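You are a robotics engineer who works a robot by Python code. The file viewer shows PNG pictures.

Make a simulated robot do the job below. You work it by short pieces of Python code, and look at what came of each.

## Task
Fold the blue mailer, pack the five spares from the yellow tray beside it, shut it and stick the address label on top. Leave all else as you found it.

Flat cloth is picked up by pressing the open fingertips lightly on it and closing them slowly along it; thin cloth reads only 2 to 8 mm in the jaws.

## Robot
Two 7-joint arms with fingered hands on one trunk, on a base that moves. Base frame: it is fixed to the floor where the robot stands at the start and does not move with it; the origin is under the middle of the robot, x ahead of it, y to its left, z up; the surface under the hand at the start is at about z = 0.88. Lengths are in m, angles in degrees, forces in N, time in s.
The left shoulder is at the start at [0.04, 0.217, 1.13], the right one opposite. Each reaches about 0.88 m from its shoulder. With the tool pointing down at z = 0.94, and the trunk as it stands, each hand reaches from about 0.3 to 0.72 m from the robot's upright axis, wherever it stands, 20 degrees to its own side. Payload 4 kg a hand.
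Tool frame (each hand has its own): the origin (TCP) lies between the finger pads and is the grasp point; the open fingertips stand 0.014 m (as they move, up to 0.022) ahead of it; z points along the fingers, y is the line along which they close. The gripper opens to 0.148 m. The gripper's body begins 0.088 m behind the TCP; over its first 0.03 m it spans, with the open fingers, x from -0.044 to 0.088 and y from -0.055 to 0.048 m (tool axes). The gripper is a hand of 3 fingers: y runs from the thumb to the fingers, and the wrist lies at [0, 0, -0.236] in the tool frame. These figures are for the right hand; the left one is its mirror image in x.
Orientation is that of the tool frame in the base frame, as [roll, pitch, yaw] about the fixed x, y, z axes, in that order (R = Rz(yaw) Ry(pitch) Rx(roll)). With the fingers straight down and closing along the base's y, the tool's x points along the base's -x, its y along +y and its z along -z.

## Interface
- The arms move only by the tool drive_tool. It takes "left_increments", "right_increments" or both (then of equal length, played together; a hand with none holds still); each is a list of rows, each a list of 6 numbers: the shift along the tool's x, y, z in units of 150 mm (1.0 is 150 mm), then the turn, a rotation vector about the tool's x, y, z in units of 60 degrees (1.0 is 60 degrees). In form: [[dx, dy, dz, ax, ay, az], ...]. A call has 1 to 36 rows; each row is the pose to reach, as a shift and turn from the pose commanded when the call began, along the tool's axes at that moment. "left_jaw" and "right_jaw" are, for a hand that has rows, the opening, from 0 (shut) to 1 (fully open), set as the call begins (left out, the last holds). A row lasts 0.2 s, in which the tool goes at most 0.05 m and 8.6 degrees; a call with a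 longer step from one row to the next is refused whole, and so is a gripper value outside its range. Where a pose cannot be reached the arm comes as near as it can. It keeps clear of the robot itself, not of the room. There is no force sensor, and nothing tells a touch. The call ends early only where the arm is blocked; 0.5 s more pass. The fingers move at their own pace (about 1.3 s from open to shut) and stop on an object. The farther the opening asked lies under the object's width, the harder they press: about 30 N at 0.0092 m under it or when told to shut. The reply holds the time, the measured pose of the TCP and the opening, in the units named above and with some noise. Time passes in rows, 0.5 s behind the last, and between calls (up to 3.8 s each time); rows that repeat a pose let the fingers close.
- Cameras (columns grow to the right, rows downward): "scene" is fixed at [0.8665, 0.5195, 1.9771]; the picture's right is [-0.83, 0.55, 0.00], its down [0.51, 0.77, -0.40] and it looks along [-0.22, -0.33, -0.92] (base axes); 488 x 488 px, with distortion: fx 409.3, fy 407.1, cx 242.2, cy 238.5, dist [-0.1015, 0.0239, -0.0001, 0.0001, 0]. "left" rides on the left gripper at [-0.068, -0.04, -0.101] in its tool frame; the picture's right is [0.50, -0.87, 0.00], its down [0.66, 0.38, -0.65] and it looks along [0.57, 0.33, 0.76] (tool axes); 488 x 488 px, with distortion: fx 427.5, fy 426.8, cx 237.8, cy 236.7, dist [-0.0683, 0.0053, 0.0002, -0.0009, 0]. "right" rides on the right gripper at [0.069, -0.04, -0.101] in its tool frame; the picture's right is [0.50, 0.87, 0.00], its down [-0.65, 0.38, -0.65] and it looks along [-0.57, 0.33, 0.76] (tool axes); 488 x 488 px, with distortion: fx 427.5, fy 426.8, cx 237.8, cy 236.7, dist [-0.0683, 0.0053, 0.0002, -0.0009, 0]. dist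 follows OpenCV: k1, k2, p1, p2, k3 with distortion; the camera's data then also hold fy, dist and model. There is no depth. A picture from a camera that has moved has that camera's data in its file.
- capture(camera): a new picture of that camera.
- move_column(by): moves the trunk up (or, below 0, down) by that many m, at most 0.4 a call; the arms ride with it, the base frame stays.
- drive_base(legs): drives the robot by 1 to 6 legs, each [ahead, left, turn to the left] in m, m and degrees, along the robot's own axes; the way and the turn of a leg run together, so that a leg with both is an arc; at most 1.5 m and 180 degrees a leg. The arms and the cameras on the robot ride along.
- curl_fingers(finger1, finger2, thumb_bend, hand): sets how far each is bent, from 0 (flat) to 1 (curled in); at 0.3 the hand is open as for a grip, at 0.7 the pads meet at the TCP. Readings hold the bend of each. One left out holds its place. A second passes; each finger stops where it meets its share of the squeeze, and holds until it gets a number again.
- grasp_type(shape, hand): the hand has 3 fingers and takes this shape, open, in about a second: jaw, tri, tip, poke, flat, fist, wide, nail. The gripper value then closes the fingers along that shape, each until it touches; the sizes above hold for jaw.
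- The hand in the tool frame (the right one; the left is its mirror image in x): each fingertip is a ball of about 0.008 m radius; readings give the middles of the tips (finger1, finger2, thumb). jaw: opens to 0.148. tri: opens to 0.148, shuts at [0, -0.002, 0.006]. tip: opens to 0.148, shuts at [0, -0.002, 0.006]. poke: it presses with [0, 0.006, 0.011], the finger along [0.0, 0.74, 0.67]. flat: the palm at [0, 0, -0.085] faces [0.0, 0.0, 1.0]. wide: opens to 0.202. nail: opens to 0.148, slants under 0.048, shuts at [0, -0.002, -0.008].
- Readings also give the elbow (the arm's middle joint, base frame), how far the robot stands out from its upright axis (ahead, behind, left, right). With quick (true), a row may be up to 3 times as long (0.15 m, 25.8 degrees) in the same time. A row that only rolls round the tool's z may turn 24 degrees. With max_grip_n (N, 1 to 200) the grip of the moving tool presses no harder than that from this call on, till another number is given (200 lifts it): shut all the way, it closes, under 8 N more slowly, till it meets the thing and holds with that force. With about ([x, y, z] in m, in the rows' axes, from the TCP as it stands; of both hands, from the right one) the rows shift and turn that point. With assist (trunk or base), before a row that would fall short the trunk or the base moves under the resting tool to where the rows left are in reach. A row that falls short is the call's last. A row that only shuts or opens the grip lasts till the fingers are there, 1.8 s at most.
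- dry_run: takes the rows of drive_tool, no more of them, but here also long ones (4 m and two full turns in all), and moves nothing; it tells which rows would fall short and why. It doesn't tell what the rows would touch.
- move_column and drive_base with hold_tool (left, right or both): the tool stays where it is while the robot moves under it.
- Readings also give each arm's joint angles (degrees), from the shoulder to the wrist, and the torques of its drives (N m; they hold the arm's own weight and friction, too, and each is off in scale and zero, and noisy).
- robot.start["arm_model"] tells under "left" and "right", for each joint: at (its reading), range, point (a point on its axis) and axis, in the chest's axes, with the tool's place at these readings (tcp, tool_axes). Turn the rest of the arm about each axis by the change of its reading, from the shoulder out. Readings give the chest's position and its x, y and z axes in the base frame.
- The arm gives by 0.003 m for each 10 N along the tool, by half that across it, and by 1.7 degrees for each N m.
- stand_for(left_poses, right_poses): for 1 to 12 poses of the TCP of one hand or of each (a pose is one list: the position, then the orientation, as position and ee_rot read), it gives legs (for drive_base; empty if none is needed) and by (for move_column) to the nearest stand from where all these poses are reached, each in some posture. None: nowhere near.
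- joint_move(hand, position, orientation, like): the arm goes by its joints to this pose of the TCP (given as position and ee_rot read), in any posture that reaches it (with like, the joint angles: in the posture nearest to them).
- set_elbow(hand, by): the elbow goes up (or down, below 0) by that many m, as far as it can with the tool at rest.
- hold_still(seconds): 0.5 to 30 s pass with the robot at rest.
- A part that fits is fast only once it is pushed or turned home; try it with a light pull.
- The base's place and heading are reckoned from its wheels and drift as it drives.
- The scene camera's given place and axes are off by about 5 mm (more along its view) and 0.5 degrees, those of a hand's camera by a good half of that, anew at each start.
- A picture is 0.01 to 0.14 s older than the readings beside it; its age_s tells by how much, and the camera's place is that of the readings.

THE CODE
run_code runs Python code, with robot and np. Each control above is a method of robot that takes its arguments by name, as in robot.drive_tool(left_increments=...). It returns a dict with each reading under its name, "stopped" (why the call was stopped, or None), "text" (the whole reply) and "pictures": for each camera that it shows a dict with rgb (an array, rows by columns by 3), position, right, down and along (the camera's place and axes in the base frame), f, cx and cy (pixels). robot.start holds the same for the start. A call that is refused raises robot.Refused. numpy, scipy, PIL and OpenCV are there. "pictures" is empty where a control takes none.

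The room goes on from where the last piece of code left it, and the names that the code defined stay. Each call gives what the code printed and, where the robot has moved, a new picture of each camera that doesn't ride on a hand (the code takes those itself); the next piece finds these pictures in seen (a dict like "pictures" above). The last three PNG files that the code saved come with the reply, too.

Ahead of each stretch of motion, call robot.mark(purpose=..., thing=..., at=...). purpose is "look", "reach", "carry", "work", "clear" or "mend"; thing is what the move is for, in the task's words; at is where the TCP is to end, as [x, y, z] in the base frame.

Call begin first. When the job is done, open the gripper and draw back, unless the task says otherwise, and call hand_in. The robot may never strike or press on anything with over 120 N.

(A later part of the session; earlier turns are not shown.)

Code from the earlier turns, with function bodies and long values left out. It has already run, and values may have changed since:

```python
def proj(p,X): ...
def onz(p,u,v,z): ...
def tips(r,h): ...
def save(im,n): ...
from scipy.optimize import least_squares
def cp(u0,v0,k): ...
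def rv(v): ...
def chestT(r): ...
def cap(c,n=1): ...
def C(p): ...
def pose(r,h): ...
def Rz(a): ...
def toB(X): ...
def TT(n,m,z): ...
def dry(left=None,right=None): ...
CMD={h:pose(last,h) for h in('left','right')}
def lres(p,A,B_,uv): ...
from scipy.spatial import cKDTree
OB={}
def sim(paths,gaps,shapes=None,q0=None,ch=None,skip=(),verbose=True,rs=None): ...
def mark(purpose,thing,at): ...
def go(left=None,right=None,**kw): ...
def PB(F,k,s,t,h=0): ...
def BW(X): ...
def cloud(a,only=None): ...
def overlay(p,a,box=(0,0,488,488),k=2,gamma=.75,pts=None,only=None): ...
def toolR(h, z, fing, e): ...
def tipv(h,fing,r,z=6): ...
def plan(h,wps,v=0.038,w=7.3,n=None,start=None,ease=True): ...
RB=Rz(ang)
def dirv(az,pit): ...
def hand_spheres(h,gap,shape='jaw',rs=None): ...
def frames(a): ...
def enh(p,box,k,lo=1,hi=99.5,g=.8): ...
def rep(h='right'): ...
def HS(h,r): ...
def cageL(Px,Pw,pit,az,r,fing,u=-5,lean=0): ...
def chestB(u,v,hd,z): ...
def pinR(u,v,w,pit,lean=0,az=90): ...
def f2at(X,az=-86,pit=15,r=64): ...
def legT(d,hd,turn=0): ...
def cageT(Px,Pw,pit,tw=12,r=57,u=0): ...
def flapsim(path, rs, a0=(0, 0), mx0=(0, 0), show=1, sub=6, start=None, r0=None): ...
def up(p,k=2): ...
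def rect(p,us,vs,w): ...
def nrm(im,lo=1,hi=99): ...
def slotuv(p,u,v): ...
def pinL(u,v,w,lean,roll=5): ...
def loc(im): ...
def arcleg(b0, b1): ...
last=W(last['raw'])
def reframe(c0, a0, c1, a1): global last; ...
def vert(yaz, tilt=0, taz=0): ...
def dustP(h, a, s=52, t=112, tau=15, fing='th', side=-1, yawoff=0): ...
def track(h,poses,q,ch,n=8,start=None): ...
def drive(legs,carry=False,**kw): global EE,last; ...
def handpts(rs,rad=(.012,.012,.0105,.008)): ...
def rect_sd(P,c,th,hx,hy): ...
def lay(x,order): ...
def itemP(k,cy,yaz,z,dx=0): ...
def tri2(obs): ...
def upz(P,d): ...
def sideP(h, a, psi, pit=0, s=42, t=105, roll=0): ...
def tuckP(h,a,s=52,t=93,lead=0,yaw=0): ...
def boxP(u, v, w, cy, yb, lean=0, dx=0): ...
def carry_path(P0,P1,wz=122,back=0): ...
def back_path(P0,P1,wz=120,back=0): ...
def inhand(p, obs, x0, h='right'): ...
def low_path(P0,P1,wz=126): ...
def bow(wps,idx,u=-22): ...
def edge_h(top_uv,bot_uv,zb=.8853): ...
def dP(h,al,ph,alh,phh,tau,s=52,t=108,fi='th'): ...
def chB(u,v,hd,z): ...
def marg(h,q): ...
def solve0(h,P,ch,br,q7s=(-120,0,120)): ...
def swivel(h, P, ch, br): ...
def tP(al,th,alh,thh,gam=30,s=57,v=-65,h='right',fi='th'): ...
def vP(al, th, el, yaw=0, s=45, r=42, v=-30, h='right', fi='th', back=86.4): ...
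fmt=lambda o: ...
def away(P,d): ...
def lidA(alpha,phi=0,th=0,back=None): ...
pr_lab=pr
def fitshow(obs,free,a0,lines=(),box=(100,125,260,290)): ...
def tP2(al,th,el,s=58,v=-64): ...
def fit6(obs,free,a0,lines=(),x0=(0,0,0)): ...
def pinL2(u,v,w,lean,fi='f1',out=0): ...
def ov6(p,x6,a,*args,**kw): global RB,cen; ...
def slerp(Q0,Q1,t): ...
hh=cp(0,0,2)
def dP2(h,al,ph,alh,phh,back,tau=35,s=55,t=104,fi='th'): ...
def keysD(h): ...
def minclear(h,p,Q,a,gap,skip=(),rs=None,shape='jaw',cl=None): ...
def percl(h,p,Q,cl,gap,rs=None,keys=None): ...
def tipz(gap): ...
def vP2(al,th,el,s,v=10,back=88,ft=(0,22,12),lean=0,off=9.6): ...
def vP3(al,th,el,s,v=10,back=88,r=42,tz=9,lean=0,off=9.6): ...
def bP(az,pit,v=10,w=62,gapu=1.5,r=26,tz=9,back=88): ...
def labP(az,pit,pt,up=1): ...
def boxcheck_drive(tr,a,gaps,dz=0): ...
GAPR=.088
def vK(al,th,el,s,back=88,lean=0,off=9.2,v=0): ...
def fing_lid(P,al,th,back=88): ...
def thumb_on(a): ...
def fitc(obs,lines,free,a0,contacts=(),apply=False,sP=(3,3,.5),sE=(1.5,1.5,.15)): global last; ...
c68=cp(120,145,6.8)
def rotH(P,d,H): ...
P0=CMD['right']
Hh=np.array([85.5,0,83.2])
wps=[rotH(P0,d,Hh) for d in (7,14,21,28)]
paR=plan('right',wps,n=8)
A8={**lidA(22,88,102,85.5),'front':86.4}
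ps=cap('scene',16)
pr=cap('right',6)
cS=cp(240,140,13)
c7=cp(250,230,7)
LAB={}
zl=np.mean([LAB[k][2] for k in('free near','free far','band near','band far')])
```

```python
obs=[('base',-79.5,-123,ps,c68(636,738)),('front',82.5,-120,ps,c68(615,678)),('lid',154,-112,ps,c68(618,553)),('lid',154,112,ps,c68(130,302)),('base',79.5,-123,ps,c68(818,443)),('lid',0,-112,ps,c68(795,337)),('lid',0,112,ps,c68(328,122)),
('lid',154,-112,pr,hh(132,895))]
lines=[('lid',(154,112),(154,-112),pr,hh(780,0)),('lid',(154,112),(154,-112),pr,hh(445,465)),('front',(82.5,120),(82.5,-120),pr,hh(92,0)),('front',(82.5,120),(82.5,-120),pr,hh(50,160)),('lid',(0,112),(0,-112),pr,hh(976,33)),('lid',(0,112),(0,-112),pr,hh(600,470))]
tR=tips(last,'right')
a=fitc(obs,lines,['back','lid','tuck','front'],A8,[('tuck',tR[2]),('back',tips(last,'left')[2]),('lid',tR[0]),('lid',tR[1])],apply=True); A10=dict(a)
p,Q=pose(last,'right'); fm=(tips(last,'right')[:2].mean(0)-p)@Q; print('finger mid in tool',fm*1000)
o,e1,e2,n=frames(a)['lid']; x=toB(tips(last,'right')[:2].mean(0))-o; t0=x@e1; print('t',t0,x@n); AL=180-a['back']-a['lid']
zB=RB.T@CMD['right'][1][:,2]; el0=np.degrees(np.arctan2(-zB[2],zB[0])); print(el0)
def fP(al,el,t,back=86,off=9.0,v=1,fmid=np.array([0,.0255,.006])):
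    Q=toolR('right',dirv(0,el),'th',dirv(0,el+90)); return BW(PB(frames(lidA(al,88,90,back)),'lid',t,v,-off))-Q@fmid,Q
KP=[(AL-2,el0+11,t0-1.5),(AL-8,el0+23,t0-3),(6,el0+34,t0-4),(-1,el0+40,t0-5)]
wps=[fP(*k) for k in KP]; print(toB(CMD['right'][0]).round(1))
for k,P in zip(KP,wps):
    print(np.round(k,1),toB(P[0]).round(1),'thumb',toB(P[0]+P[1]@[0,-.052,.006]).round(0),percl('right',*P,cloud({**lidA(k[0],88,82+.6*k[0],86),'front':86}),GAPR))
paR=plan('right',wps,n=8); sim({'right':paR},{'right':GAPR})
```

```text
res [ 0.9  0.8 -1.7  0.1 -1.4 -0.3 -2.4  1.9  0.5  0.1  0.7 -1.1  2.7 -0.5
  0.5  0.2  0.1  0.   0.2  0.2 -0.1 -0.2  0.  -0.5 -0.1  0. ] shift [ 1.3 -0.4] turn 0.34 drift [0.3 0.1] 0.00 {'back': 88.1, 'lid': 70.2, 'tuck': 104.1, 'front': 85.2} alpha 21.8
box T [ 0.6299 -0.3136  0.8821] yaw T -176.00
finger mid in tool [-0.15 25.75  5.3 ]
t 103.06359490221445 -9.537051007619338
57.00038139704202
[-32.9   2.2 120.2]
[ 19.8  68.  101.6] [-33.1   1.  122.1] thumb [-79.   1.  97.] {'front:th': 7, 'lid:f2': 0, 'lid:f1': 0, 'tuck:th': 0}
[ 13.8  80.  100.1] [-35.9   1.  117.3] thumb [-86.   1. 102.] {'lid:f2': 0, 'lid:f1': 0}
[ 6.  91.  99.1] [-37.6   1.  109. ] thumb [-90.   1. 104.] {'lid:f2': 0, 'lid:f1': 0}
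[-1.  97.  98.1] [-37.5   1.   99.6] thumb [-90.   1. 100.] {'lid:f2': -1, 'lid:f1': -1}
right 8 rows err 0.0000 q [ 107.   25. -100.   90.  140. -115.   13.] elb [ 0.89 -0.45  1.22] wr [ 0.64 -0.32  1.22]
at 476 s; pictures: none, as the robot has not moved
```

```python
mark('work','lid of the blue mailer (press it shut)',paR[-1][0])
r=go(right=paR)
ps=cap('scene',10); pl=cap('left',3); pr=cap('right',3)
A8={**lidA(0,88,84,88),'front':85.5}
save(overlay(ps,A8,(120,145,260,260),6.8,pts=np.vstack([tips(last,'left'),tips(last,'right')]),only=('lid','front','back','outL','outR')),'s.png')
save(enh(pl,(0,0,488,488),2),'l.png'); save(enh(pr,(0,0,488,488),2),'r.png')
for h in CMD: rep(h)
```

```text
right B [-36.9   1.  101.1] err [0.6 0.  1.5] ang 0.2 gap 0.0893 q [ 108.   25. -102.   90.  140. -113.   11.] elbT [ 0.89 -0.45  1.23]
[[122.3, -16.2, 35.5], [114.3, 27.2, 34.6], [92.4, 1.1, 61.2]] [0.61, 0.61, 0.61] F [1.1 0.3 0.6] other [-36.9   1.  101.1] []
[[-11.1, 47.6, 92.1], [-10.6, -46.4, 92.1], [-88.7, 0.9, 101.6]] [0.46, 0.45, 0.46] F [ 1.6 -0.4  1. ] other [114.    5.2  47.7] []
at 478 s; pictures: scene, s.png, l.png, r.png
```

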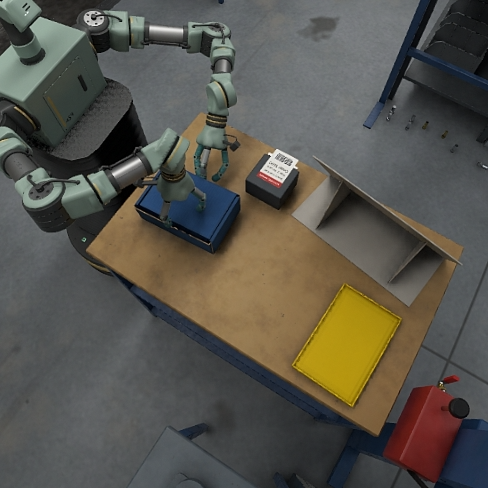

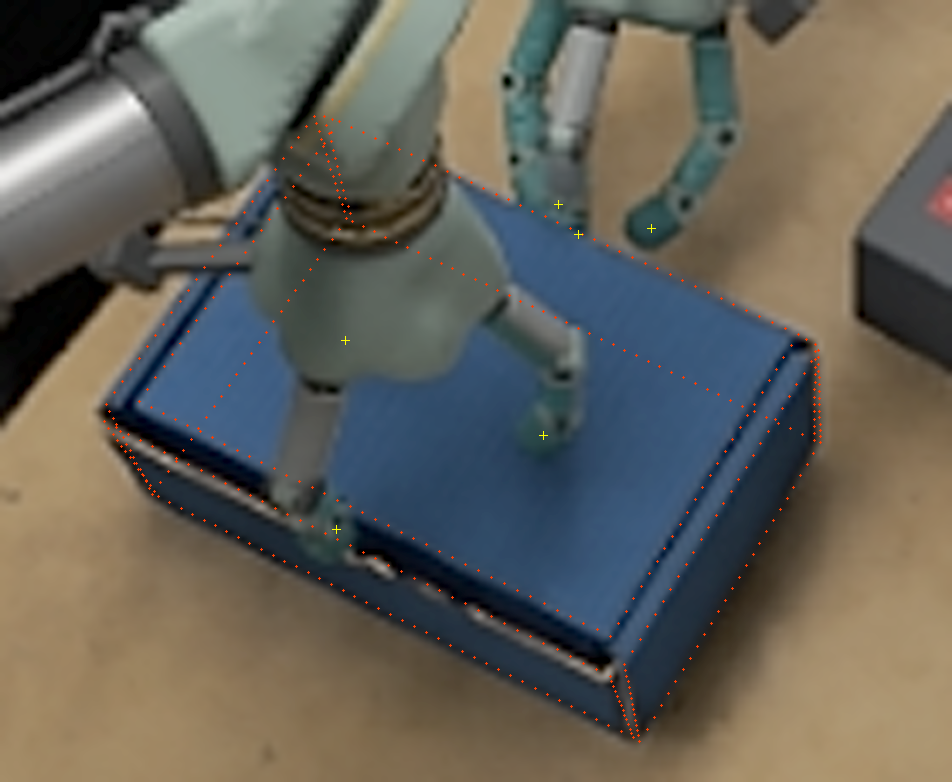

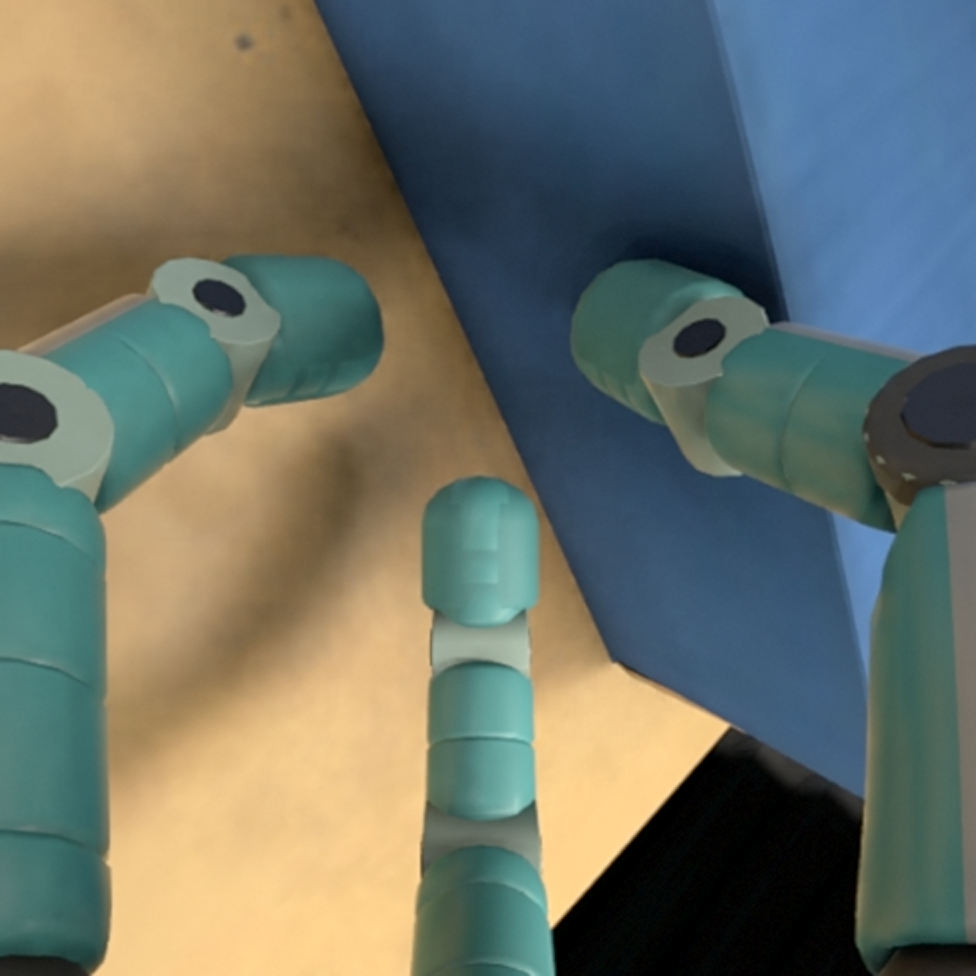

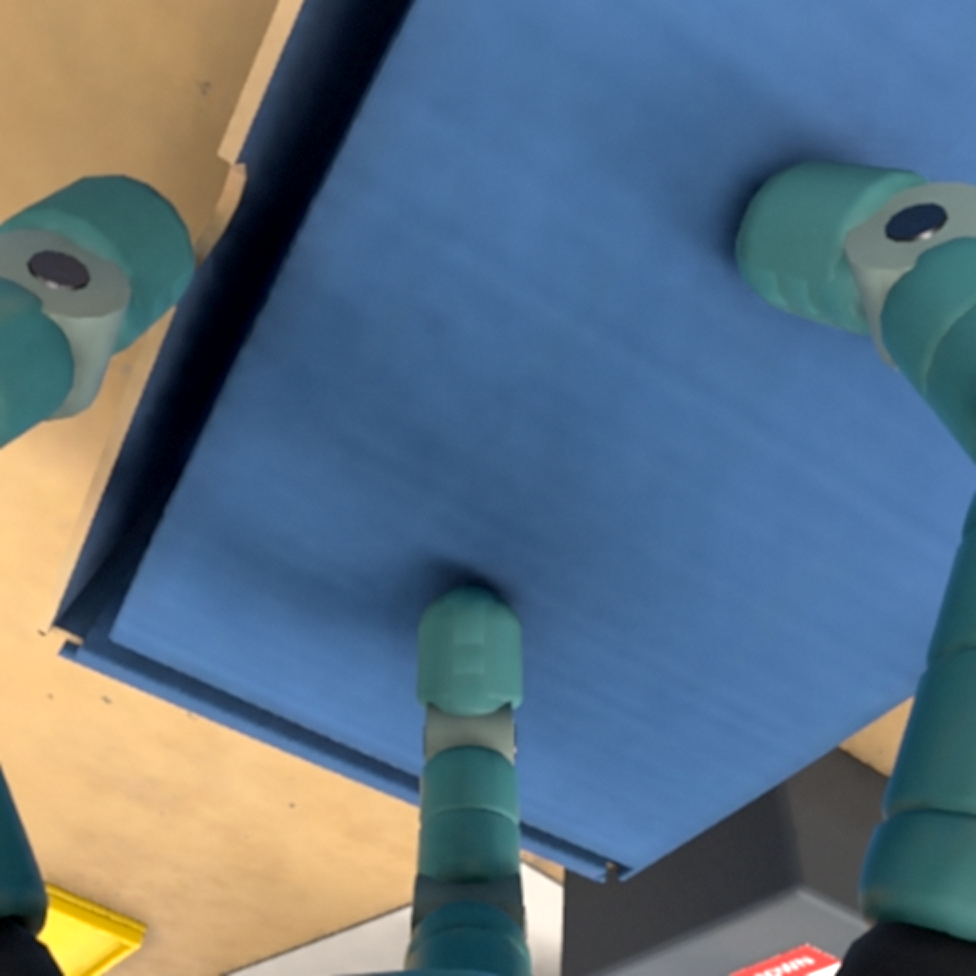

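```python
obs=[('base',-79.5,-123,ps,c68(634,738)),('front',82.5,-120,ps,c68(612,678)),('front',82.5,120,ps,c68(103,418)),('lid',154,-112,ps,c68(612,636)),('lid',154,112,ps,c68(135,405)),('base',79.5,-123,ps,c68(818,443)),('lid',0,-112,ps,c68(795,337)),
('lid',154,-112,pr,hh(112,640)),('front',82.5,-120,pr,hh(48,630)),('lid',0,-112,pr,hh(628,872)),('base',79.5,123,pl,hh(612,660))]
lines=[('lid',(154,112),(154,-112),pr,hh(413,0)),('front',(82.5,120),(82.5,-120),pr,hh(290,0)),('lid',(0,112),(0,-112),pr,hh(912,695)),('lid',(0,112),(0,-112),pl,hh(708,0)),('base',(79.5,112),(79.5,-112),pl,hh(313,0))]
tR=tips(last,'right')
a=fitc(obs,lines,['back','lid','front'],A8,[('lid',tR[0]),('lid',tR[1])],apply=True); A11=dict(a)
FN,FF,HN=LAB['free near'],LAB['free far'],LAB['head near']; zl=np.mean([LAB[k][2] for k in('free near','free far','band near','band far')])
eL=HN-FN; eL[2]=0; eL/=np.linalg.norm(eL); eW=np.cross(eL,[0,0,1]); OL=(FN+FF)/2; OL[2]=zl
print('label axis B',(RB.T@eL).round(3),'across',(RB.T@eW).round(2),toB(OL).round(1))
def labG(az,pit,ins=12,side=8,dz=-3):
    Q=toolR('left',dirv(az,pit),'th',[0,0,1]); return OL+eL*ins/1000+eW*side/1000+[0,0,dz/1000]-Q@[0,0,.006],Q
ch=chestT(last); qL=np.array(last['left_joint angles'],float)
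for az,pit in((195,15),(200,15),(205,15),(200,20)):
    G_=labG(az,pit); out=track('left',[(BW([305,-40,80]),slerp(CMD['left'][1],G_[1],.7)),(G_[0]-eL*.03,G_[1]),G_],qL,ch,start=CMD['left'])
    print(az,pit,toB(G_[0]).round(0),[(q.round(0).tolist(),round(e,4)) for q,e,_ in out[1:]],'tips',[(((G_[0]+G_[1]@tipv('left',f,19))-OL)@np.c_[eL,eW,[0,0,1]]*1000).round(0).tolist() for f in('f1','f2','th')])
```

```text
res [ 0.9  0.7 -1.  -0.7 -0.1  0.6 -0.9  0.3  0.7 -0.8  0.2  0.1  0.3 -1.
 -0.6  0.6 -0.5  1.1  0.8  0.2  1.   0.7 -0.   0.3 -0.1 -3.6  0.2 -0.3
 -0.3] shift [-0.1  0.6] turn -0.07 drift [-0.6 -0.2] 0.02 {'back': 88.1, 'lid': 92.6, 'front': 86.2} alpha -0.7
box T [ 0.63   -0.3141  0.8821] yaw T -176.06
label axis B [-0.997  0.08   0.   ] across [0.08 1.   0.  ] [ 275.1 -176.7   74.8]
195 15 [ 269. -166.   73.] [([76.0, 24.0, -60.0, 16.0, -72.0, 102.0, -126.0], np.float64(0.0001)), ([72.0, 28.0, -58.0, 33.0, -70.0, 90.0, -114.0], np.float64(0.0001))] tips [[4.0, -7.0, -12.0], [15.0, 24.0, -12.0], [17.0, 6.0, 15.0]]
200 15 [ 269. -166.   73.] [([69.0, 33.0, -54.0, 40.0, -70.0, 83.0, -108.0], np.float64(0.0001)), ([67.0, 33.0, -54.0, 47.0, -69.0, 77.0, -101.0], np.float64(0.0001))] tips [[3.0, -6.0, -12.0], [17.0, 24.0, -12.0], [16.0, 6.0, 15.0]]
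205 15 [ 269. -165.   73.] [([64.0, 36.0, -51.0, 52.0, -70.0, 72.0, -96.0], np.float64(0.0)), ([63.0, 36.0, -51.0, 58.0, -71.0, 67.0, -91.0], np.float64(0.0))] tips [[2.0, -5.0, -12.0], [18.0, 24.0, -12.0], [16.0, 6.0, 15.0]]
200 20 [ 269. -166.   74.] [([71.0, 33.0, -57.0, 42.0, -73.0, 82.0, -103.0], np.float64(0.0001)), ([69.0, 33.0, -57.0, 49.0, -73.0, 76.0, -97.0], np.float64(0.0001))] tips [[2.0, -6.0, -12.0], [16.0, 24.0, -12.0], [18.0, 5.0, 15.0]]
at 478 s; pictures: none, as the robot has not moved
```

```python
GL=labG(198,15); HL=(GL[0]-eL*.032,GL[1])
labpts=np.array([OL+eL*s+eW*t for s in np.linspace(0,.112,29) for t in np.linspace(-.038,.038,20)]); TL=cKDTree(labpts)
Q0=CMD['left'][1]
paL=plan('left',[(BW([150,2,56]),slerp(Q0,GL[1],.15)),(BW([265,-35,74]),slerp(Q0,GL[1],.7)),(BW([305,-110,75]),slerp(Q0,GL[1],.95)),HL],n=11)
QW=toolR('right',dirv(0,85),'th',dirv(0,175)); PW=(BW([-85,0,150]),QW)
paR=plan('right',[upz(CMD['right'],.012),(BW([-55,0,138]),slerp(CMD['right'][1],QW,.5)),PW],n=6)
def labclear(P,gap):
    Hs,nm=hand_spheres('left',gap); X=P[0]+Hs[:,:3]@P[1].T; d=TL.query(X)[0]-Hs[:,3]; return int(d.min()*1000)
print([labclear(P,.03) for P in paL]); sim({'left':paL,'right':paR},{'left':.03,'right':GAPR})
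if dry(paL,paR):
    mark('reach','address label',HL[0])
    r=go(left=paL,right=paR,left_jaw=.022/.202)
    ps=cap('scene',10); pl=cap('left',3); pr=cap('right',3)
    save(overlay(ps,A11,(120,100,330,260),4.5,pts=np.vstack([tips(last,'left'),tips(last,'right')]),only=('lid','front')),'s.png')
    LC=np.array([OL+eL*s+eW*t for s in(0,.112) for t in(-.038,.038)])
    save(overlay(pl,None,(0,0,488,488),2,pts=LC),'l.png'); save(overlay(pr,A11,(0,0,488,488),2,only=('lid','front')),'r.png')
```

```text
[92, 91, 87, 81, 76, 68, 48, 29, 20, 14, 12]
left 11 rows err 0.0001 q [  70.   32.  -55.   36.  -70.   88. -112.] elb [ 0.16 -0.53  1.03] wr [ 0.11 -0.26  1.02]
right 6 rows err 0.0000 q [ 108.   37.  -93.   91.  145. -114.    4.] elb [ 0.96 -0.48  1.22] wr [ 0.74 -0.31  1.27]
   l-disp 9 f2tip@10 | l-table 32 f2tip@0
DRY: ok
left B [ 301.2 -168.7   72.3] err [ 0.  -0.1 -1.1] ang 0.2 gap 0.0229 q [  70.   31.  -54.   36.  -71.   88. -112.] elbT [ 0.16 -0.53  1.03]
right B [-86.1   1.8 148.6] err [-1.1  1.8 -1.4] ang 0.5 gap 0.0877 q [ 110.   37.  -95.   91.  146. -113.    2.] elbT [ 0.96 -0.48  1.23]
at 482 s; pictures: scene, s.png, l.png, r.png
```

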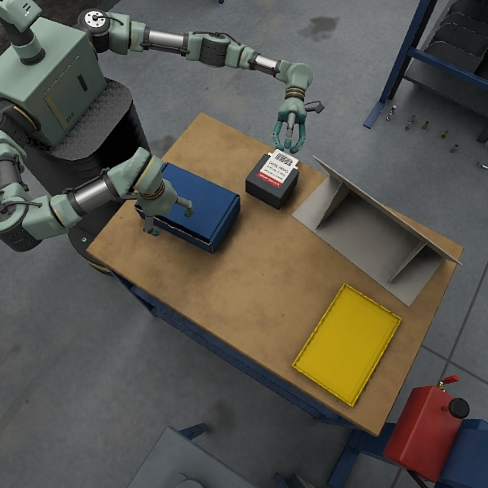

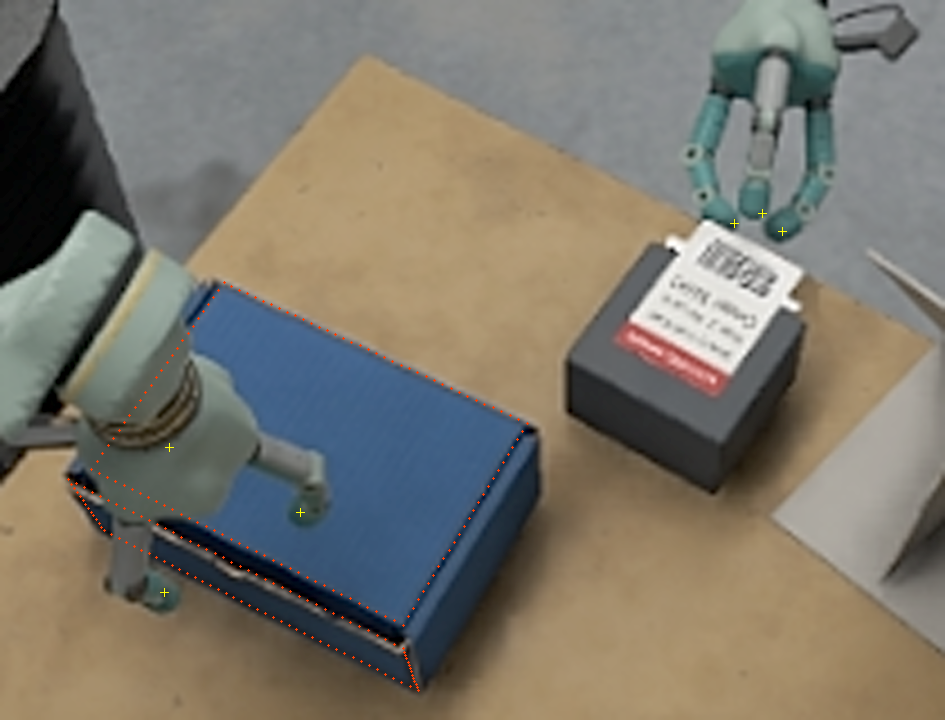

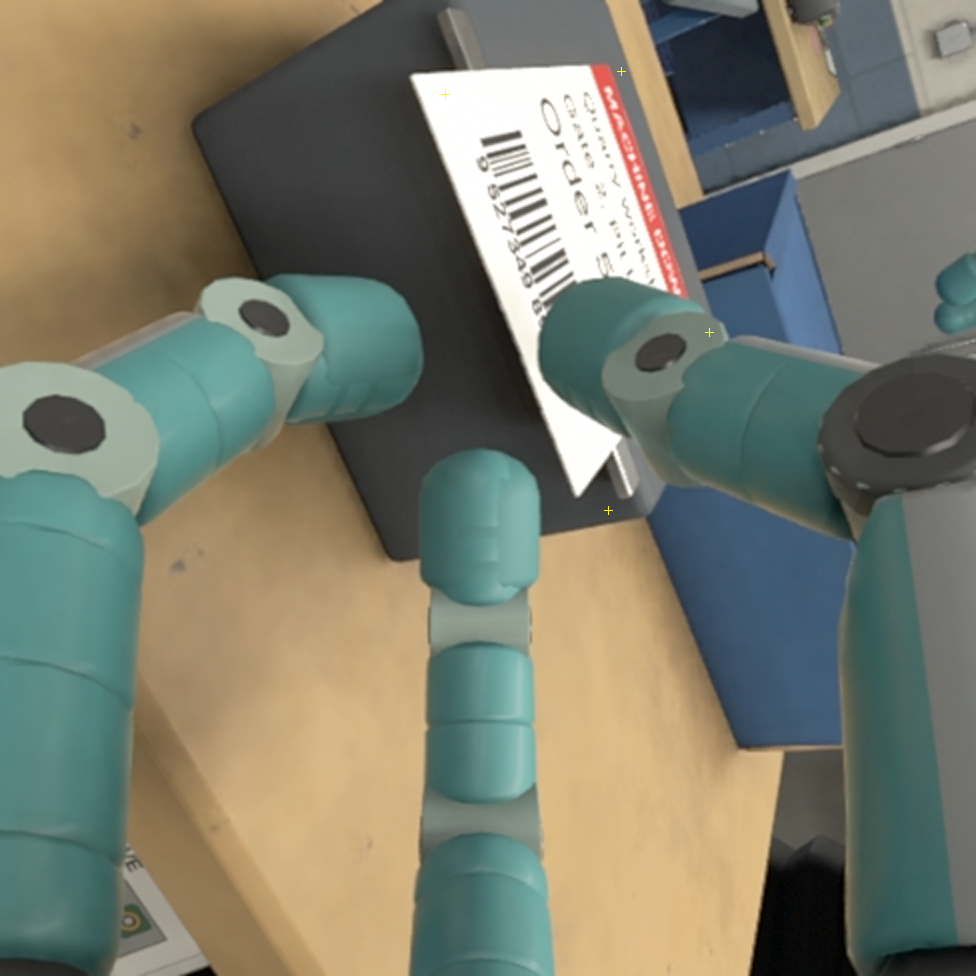

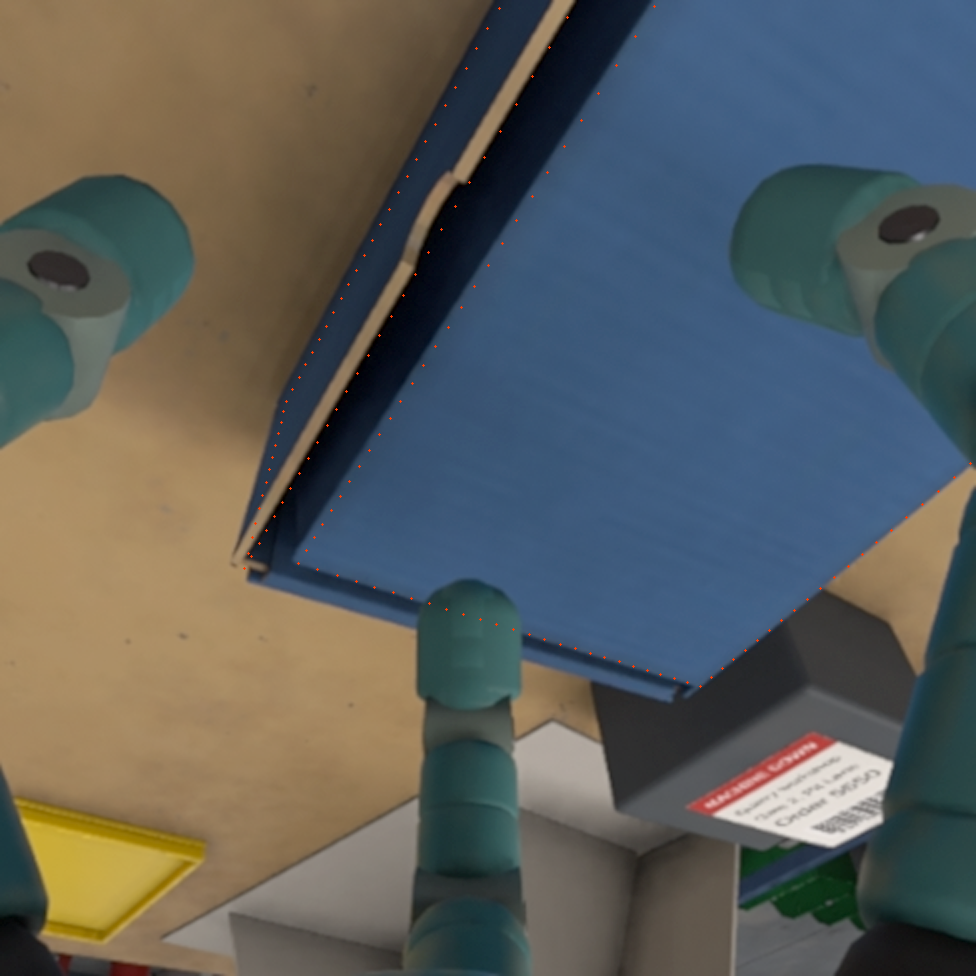

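```python
pcl=C(pl)
ob=[((0,-38),hh(411,75)),((0,38),hh(577,496)),((112,-38),hh(609,64)),((95.3,-38),hh(590,65))]
def f(x):
    Rq=Rz(x[3]); r=[proj(pcl,OL+(eL*x[0]+eW*x[1]+[0,0,x[2]])/1000+Rq@(eL*s+eW*t)/1000)-uv for (s,t),uv in ob]
    r.append([lres(pcl,*[OL+(eL*x[0]+eW*x[1]+[0,0,x[2]])/1000+Rq@(eL*112+eW*t)/1000 for t in(-38,38)],hh(690,297))])
    return np.concatenate(r+[x[:3]*.15,[x[3]*.3]])
s=least_squares(f,[0,0,0,0]); print(s.x.round(1),f(s.x).round(1))
OL2=OL+(eL*s.x[0]+eW*s.x[1]+[0,0,s.x[2]])/1000; eL2=Rz(s.x[3])@eL; eW2=Rz(s.x[3])@eW
for nm_,uv in(('lip far outer',hh(440,12)),('lip near outer',hh(624,497))):
    for t in(-50,50):
        pass
Lp=lambda s_,t,z: OL2+(eL2*s_+eW2*t+np.array([0,0,z]))/1000
pts=[Lp(s_,t,0) for s_ in(0,112) for t in(-38,38)]+[Lp(26,t,-2) for t in(-50,50)]+[Lp(32,t,-74) for t in(-58,58)]
save(overlay(pl,None,(80,0,400,300),3,pts=np.array(pts)),'l.png')
print((tips(last,'left')-OL2)@np.c_[eL2,eW2,[0,0,1]]*1000)
```

```text
[-2.6 -4.8 -2.7 -1. ] [ 1.4 -1.5  1.6  0.8 -1.6  0.4 -1.   0.2 -2.4 -0.4 -0.7 -0.4 -0.3]
[[-26.8034966   -0.59579527 -10.88085903]
 [-14.10217388  29.10213583 -10.45743282]
 [-13.35112218  10.18135855  16.60416559]]
at 482 s; pictures: l.png
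```

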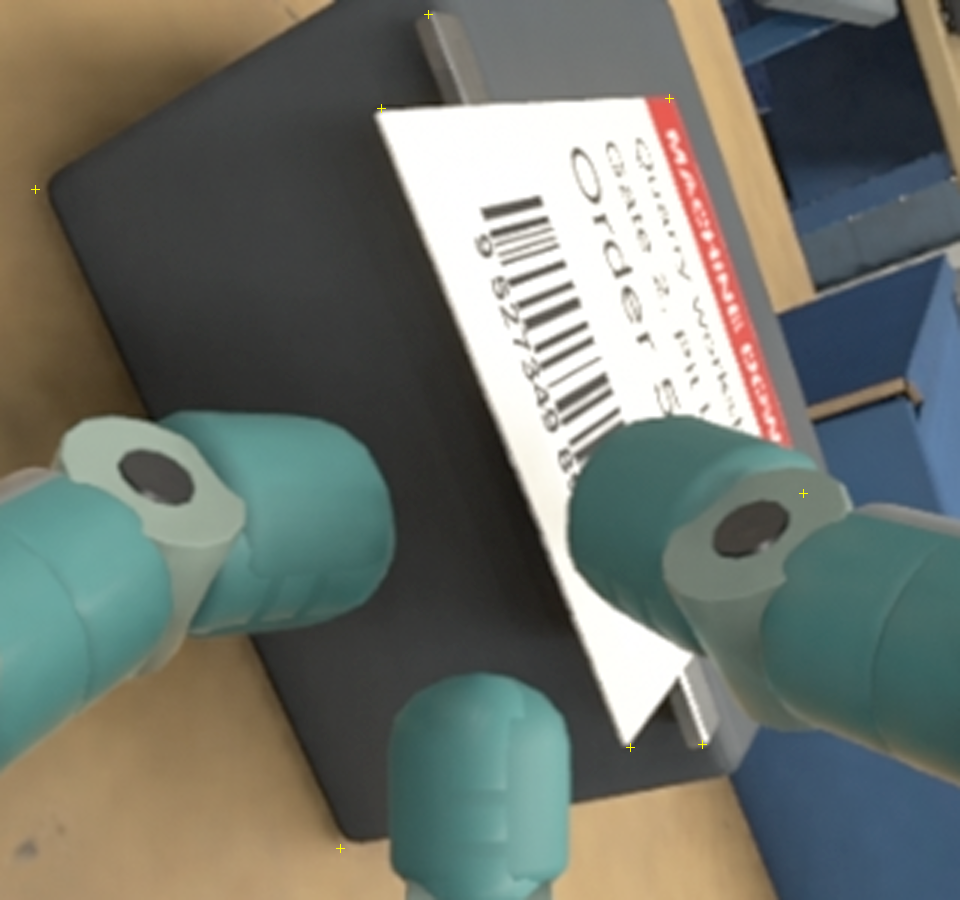

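```python
OL,eL,eW=OL2,eL2,eW2
Q=CMD['left'][1]; GL=(OL+eL*.0125+eW*.008+[0,0,-.0035]-Q@[0,0,.006],Q)
print((GL[0]-CMD['left'][0])@np.c_[eL,eW,[0,0,1]]*1000,[(((GL[0]+Q@tipv('left',f,19))-OL)@np.c_[eL,eW,[0,0,1]]*1000).round(1).tolist() for f in('f1','f2','th')])
paL=plan('left',[(GL[0]-eL*.024,Q),GL],n=4)
mark('reach','address label',GL[0])
r=go(left=paL)
pl0=cap('left',2); print((tips(last,'left')-OL)@np.c_[eL,eW,[0,0,1]]*1000)
save(enh(pl0,(60,0,428,368),2.6,lo=0,hi=100),'l.png')
```

```text
[29.66748627 -5.13866743 -3.24523638] [[3.7, -6.1, -12.7], [16.8, 24.1, -12.7], [17.0, 6.0, 14.9]]
left B [ 269.4 -172.3   68.6] err [-1.8 -1.5 -1.5] ang 0.1 gap 0.0229 q [  68.   30.  -54.   41.  -71.   83. -107.] elbT [ 0.17 -0.53  1.02]
[[  4.4528049   -7.31886236 -14.55225254]
 [ 17.20621745  22.3574875  -14.18519988]
 [ 17.94318944   3.47872215  12.90611037]]
at 483 s; pictures: scene, l.png
```

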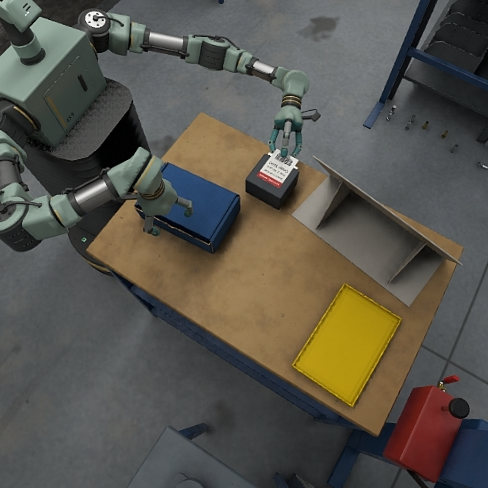

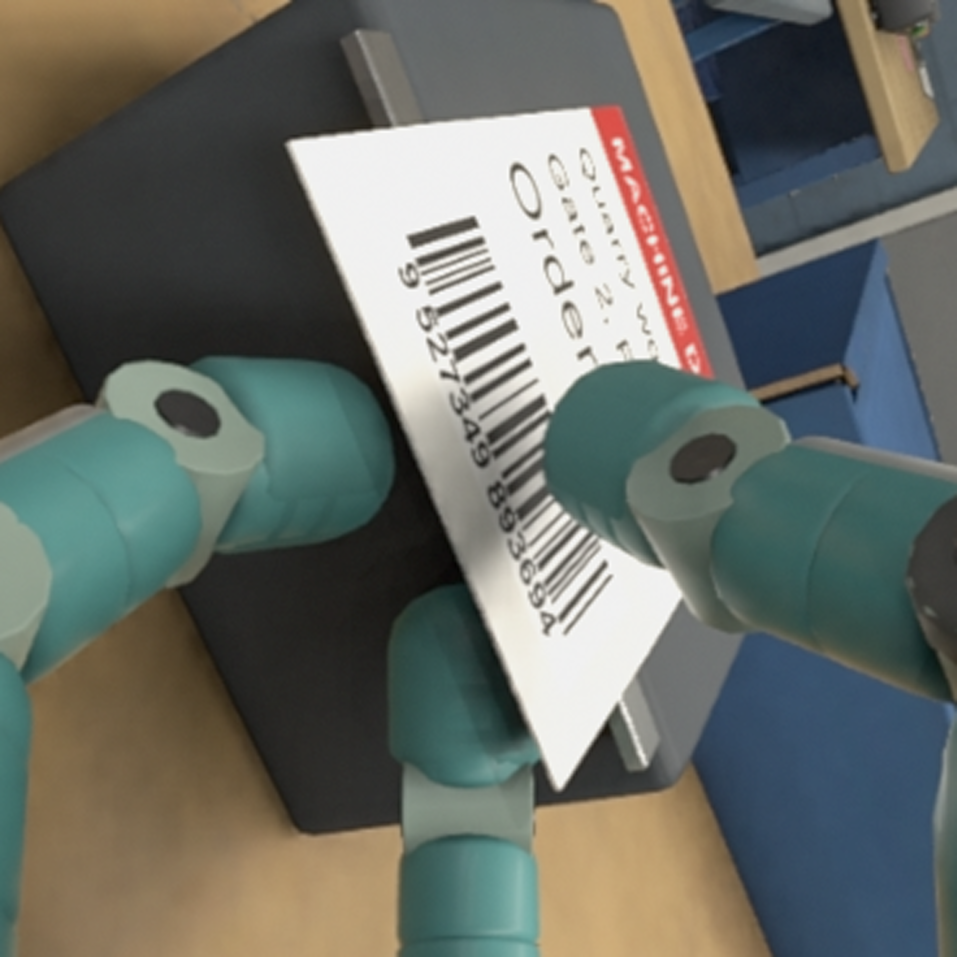

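```python
P1=upz(GL,.002); P2=(GL[0]+eL*.0015+[0,0,.018],GL[1])
paL=[P1]*4+plan('left',[P2],n=4,start=P1)
mark('carry','address label (peel it off the dispenser)',P2[0])
r0=last
r=go(left=paL,left_jaw=0,max_grip_n=12)
ps=cap('scene',8); pl=cap('left',2); pr=cap('right',2); print((tips(last,'left')-OL)@np.c_[eL,eW,[0,0,1]]*1000)
save(enh(pl,(60,0,428,368),2.6,lo=0,hi=100),'l.png'); save(enh(ps,(240,120,320,212),10,lo=0,hi=100,g=1),'s.png'); save(enh(pr,(288,288,488,488),4,lo=0,hi=100),'r.png')
```

```text
left B [ 268.6 -171.6   88.6] err [-1.  -1.   0.5] ang 0.1 gap 0.0021 q [  70.   31.  -54.   44.  -71.   82. -104.] elbT [ 0.16 -0.53  1.03]
[[11.19064736  2.04625652 11.76393832]
 [14.91145428 12.31658114 11.45405453]
 [15.67300138  6.39299026 23.76953735]]
at 485 s; pictures: scene, l.png, s.png, r.png
```

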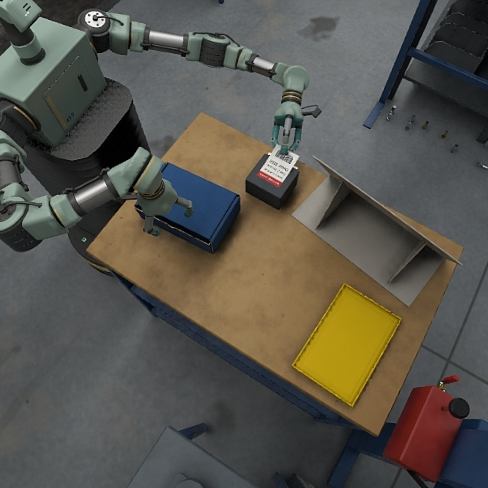

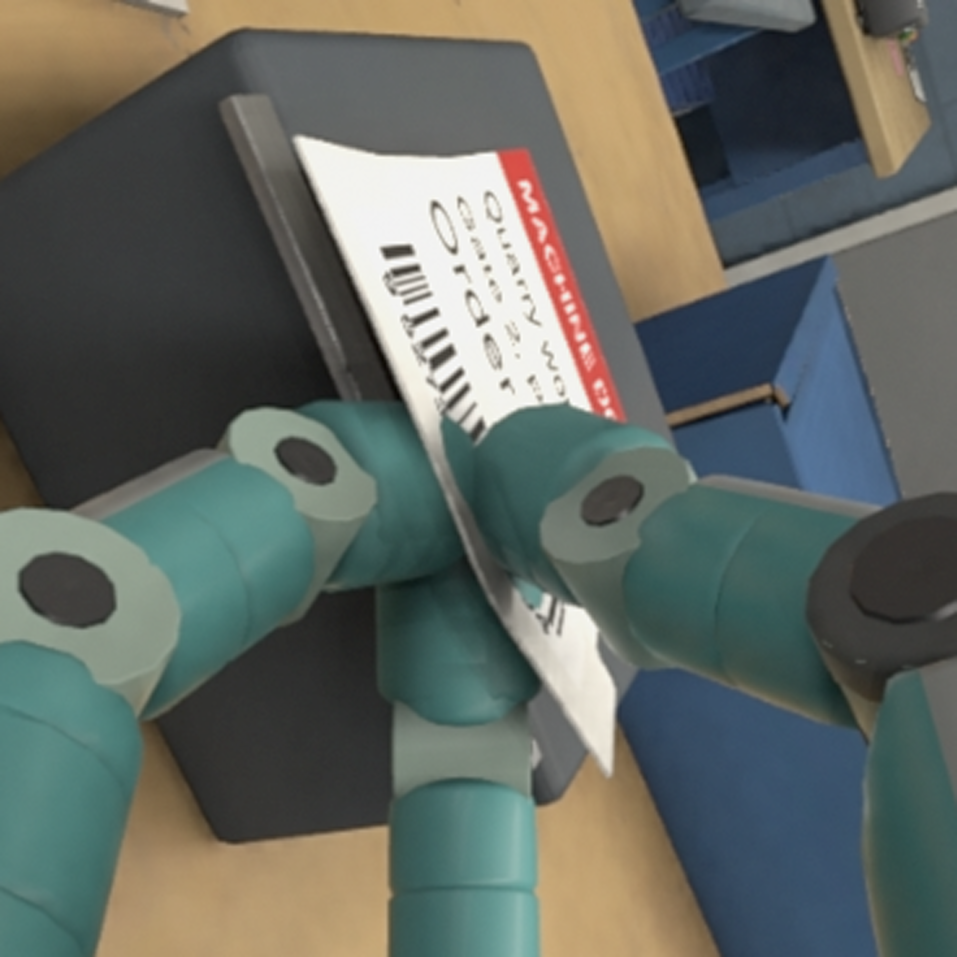

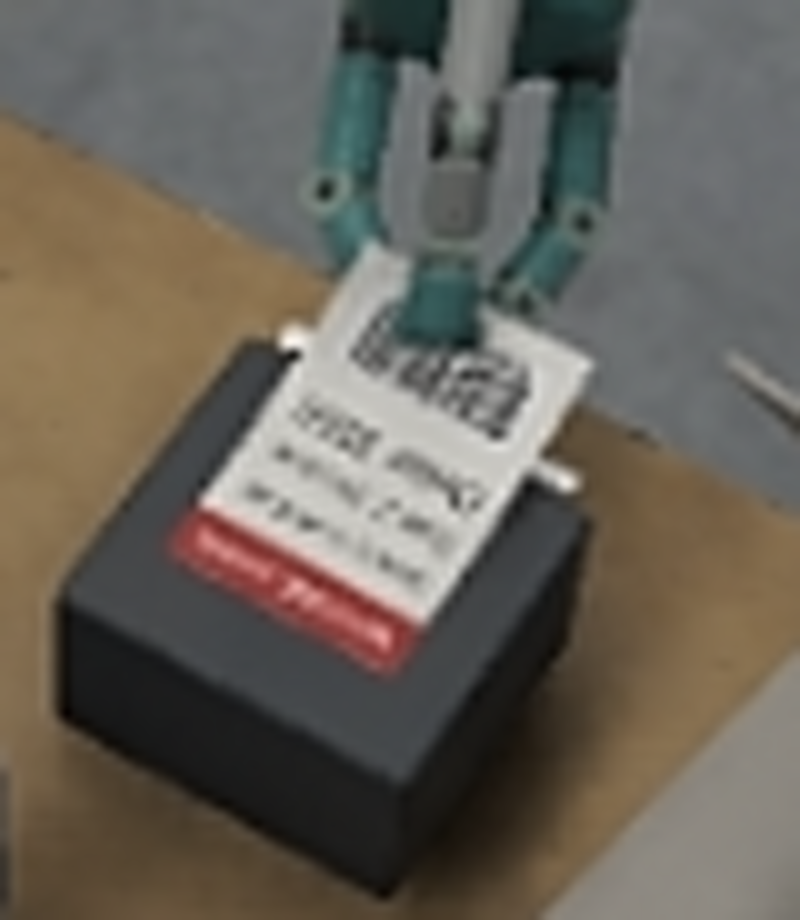

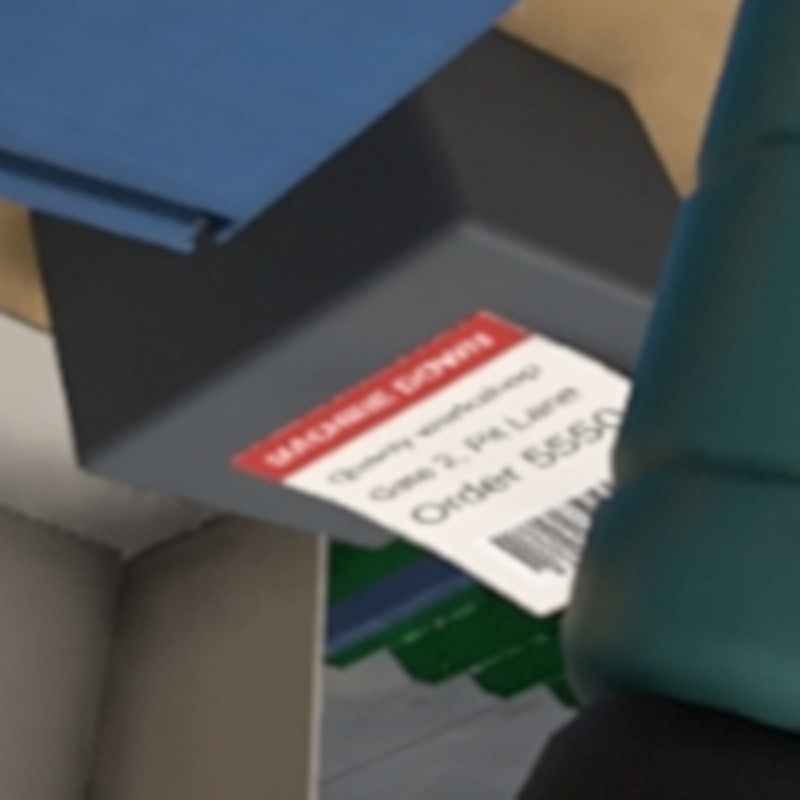

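```python
wps=[(GL[0]+eL*.005+[0,0,.034],GL[1]),(GL[0]+eL*.009+[0,0,.05],GL[1]),(GL[0]+eL*.009+[0,0,.068],GL[1])]
paL=plan('left',wps,n=7)
mark('carry','address label (peel it off the dispenser)',paL[-1][0])
r=go(left=paL)
ps=cap('scene',8); pl=cap('left',2); pr=cap('right',2); print((tips(last,'left')-OL)@np.c_[eL,eW,[0,0,1]]*1000)
save(enh(pl,(60,0,428,368),2.6,lo=0,hi=100),'l.png'); save(enh(ps,(240,110,320,212),9,lo=0,hi=100,g=1),'s.png'); save(enh(pr,(288,288,488,488),4,lo=0,hi=100),'r.png')
```

```text
left B [ 260.9 -169.8  139.4] err [-1.3  0.1  1.3] ang 0.1 gap 0.0021 q [ 73.  33. -54.  50. -72.  80. -95.] elbT [ 0.15 -0.53  1.05]
[[19.03090334  3.1094527  62.56393832]
 [22.75171027 13.37977732 62.25405453]
 [23.51325736  7.45618644 74.56953735]]
at 487 s; pictures: scene, l.png, s.png, r.png
```

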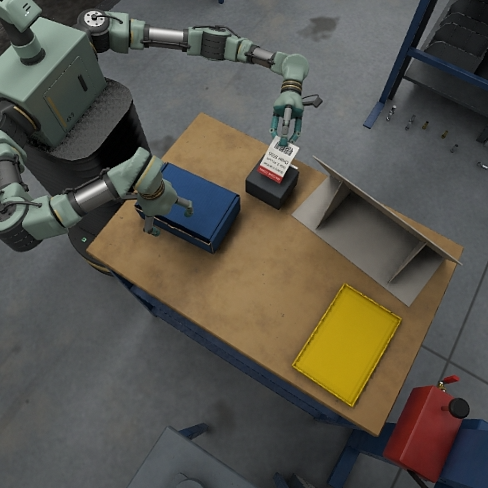

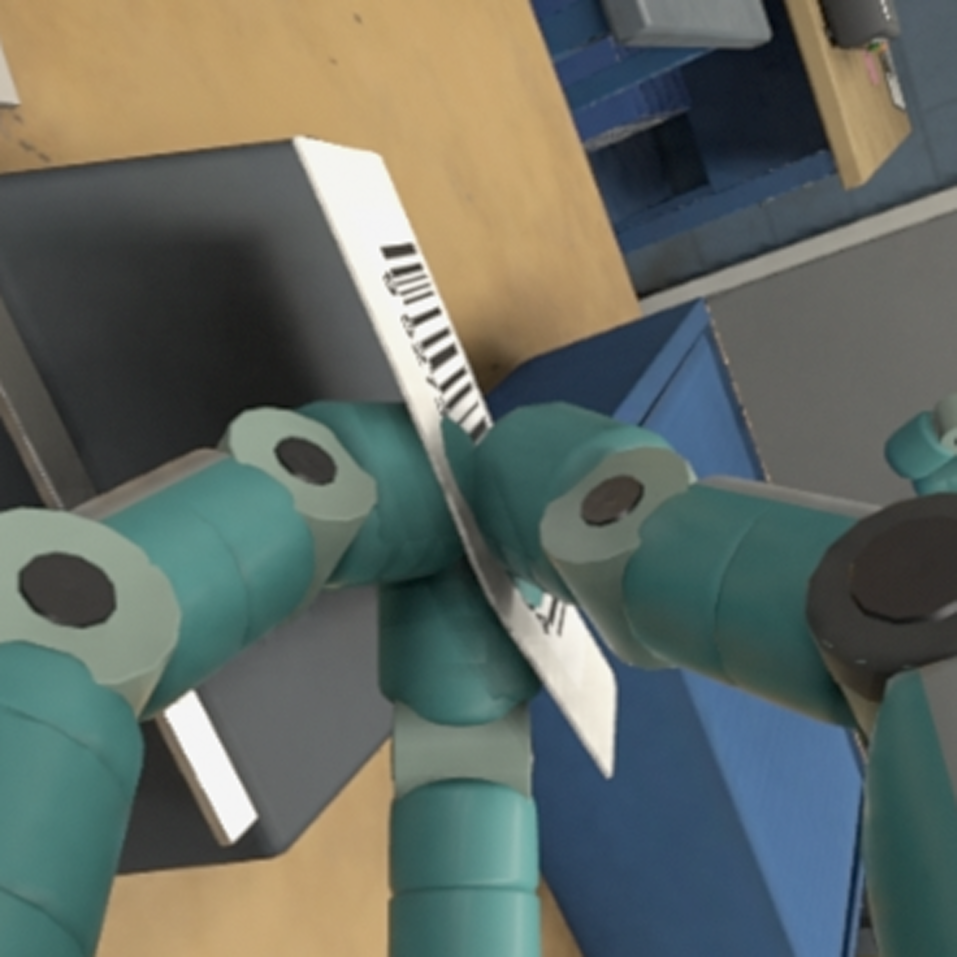

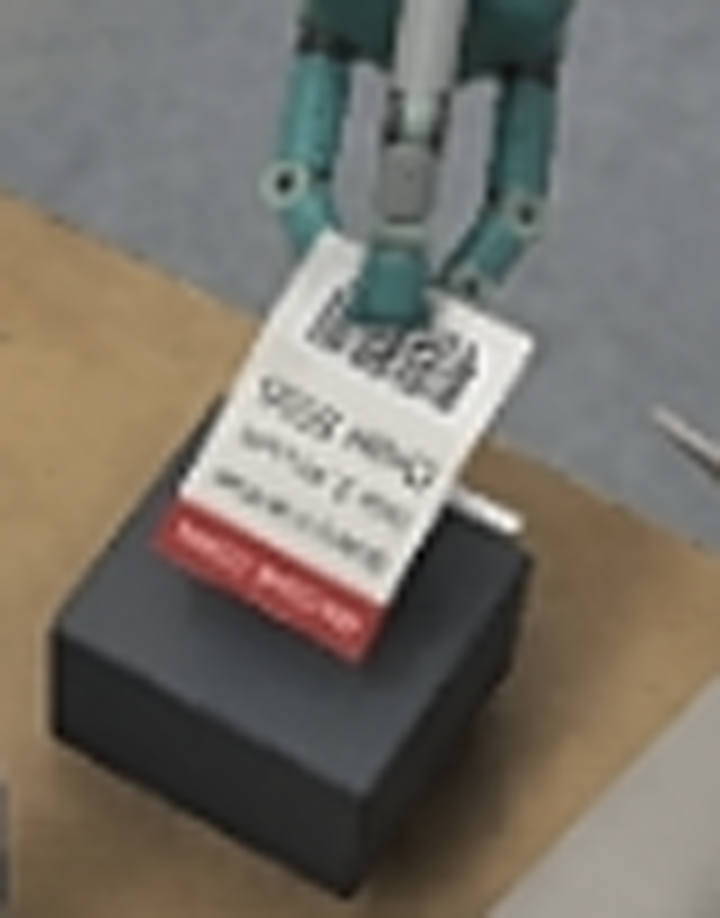

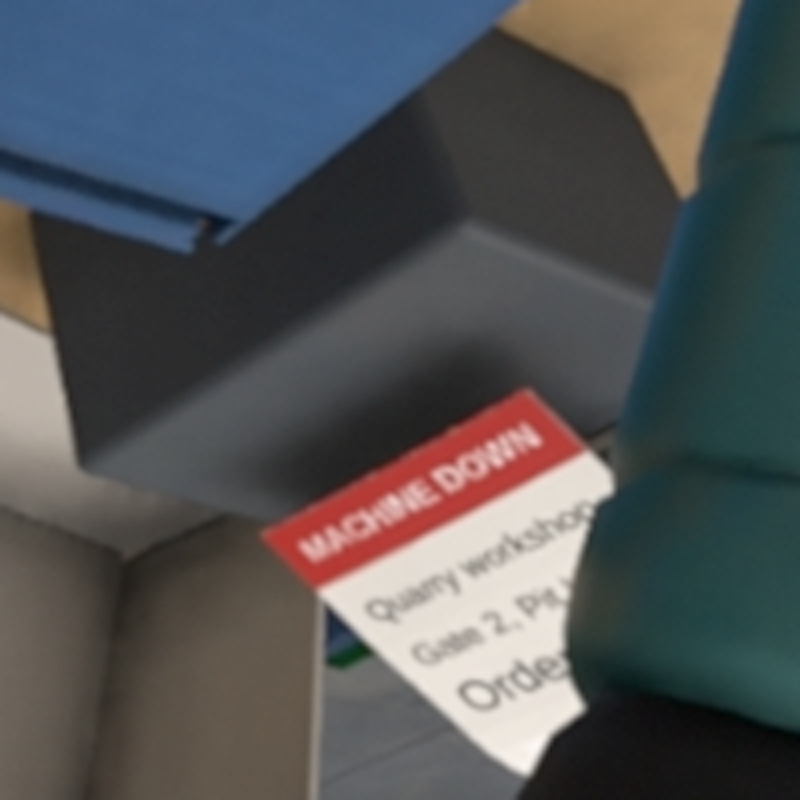

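```python
c9=cp(240,110,9); c4=cp(288,288,4); c26=cp(60,0,2.6)
LB={}
for nm_,ob in (('head near',[(ps,c9(150,546)),(pr,c4(528,388))]),('head far',[(ps,c9(362,664)),(pr,c4(261,536))]),('band near',[(ps,c9(180,492)),(pr,c4(586,448))]),('band far',[(ps,c9(386,606)),(pr,c4(318,589))]),
    ('free near',[(ps,c9(324,230)),(pl,c26(611,777))]),('free far',[(ps,c9(535,338)),(pl,c26(294,137))])):
    X,e=tri2(ob); LB[nm_]=TT(*X); print(nm_,toB(TT(*X)).round(1),e)
print(toB(pose(last,'left')[0]).round(1),toB(tips(last,'left')).round(1))
print(np.linalg.norm(LB['head near']-LB['head far']),np.linalg.norm(LB['head near']-LB['free near']),np.linalg.norm(LB['head far']-LB['free far']))
```

```text
head near [ 170.7 -127.6   92.5] [0.3, 1.3]
head far [ 164.6 -205.1   91.2] [0.1, 0.5]
band near [ 186.8 -129.8  102.3] [0.6, 2.2]
band far [ 179.9 -205.3  102. ] [0.5, 1.6]
free near [ 267.8 -138.1  147.6] [0.8, 7.8]
free far [ 265.9 -213.3  144.2] [0.9, 11.3]
[ 260.9 -169.8  139.4] [[ 258.7 -176.8  134.6]
 [ 256.  -166.2  134.3]
 [ 254.6 -172.1  146.6]]
0.07781400902151232 0.11214370245359305 0.11459930191759454
at 487 s; pictures: none, as the robot has not moved
```

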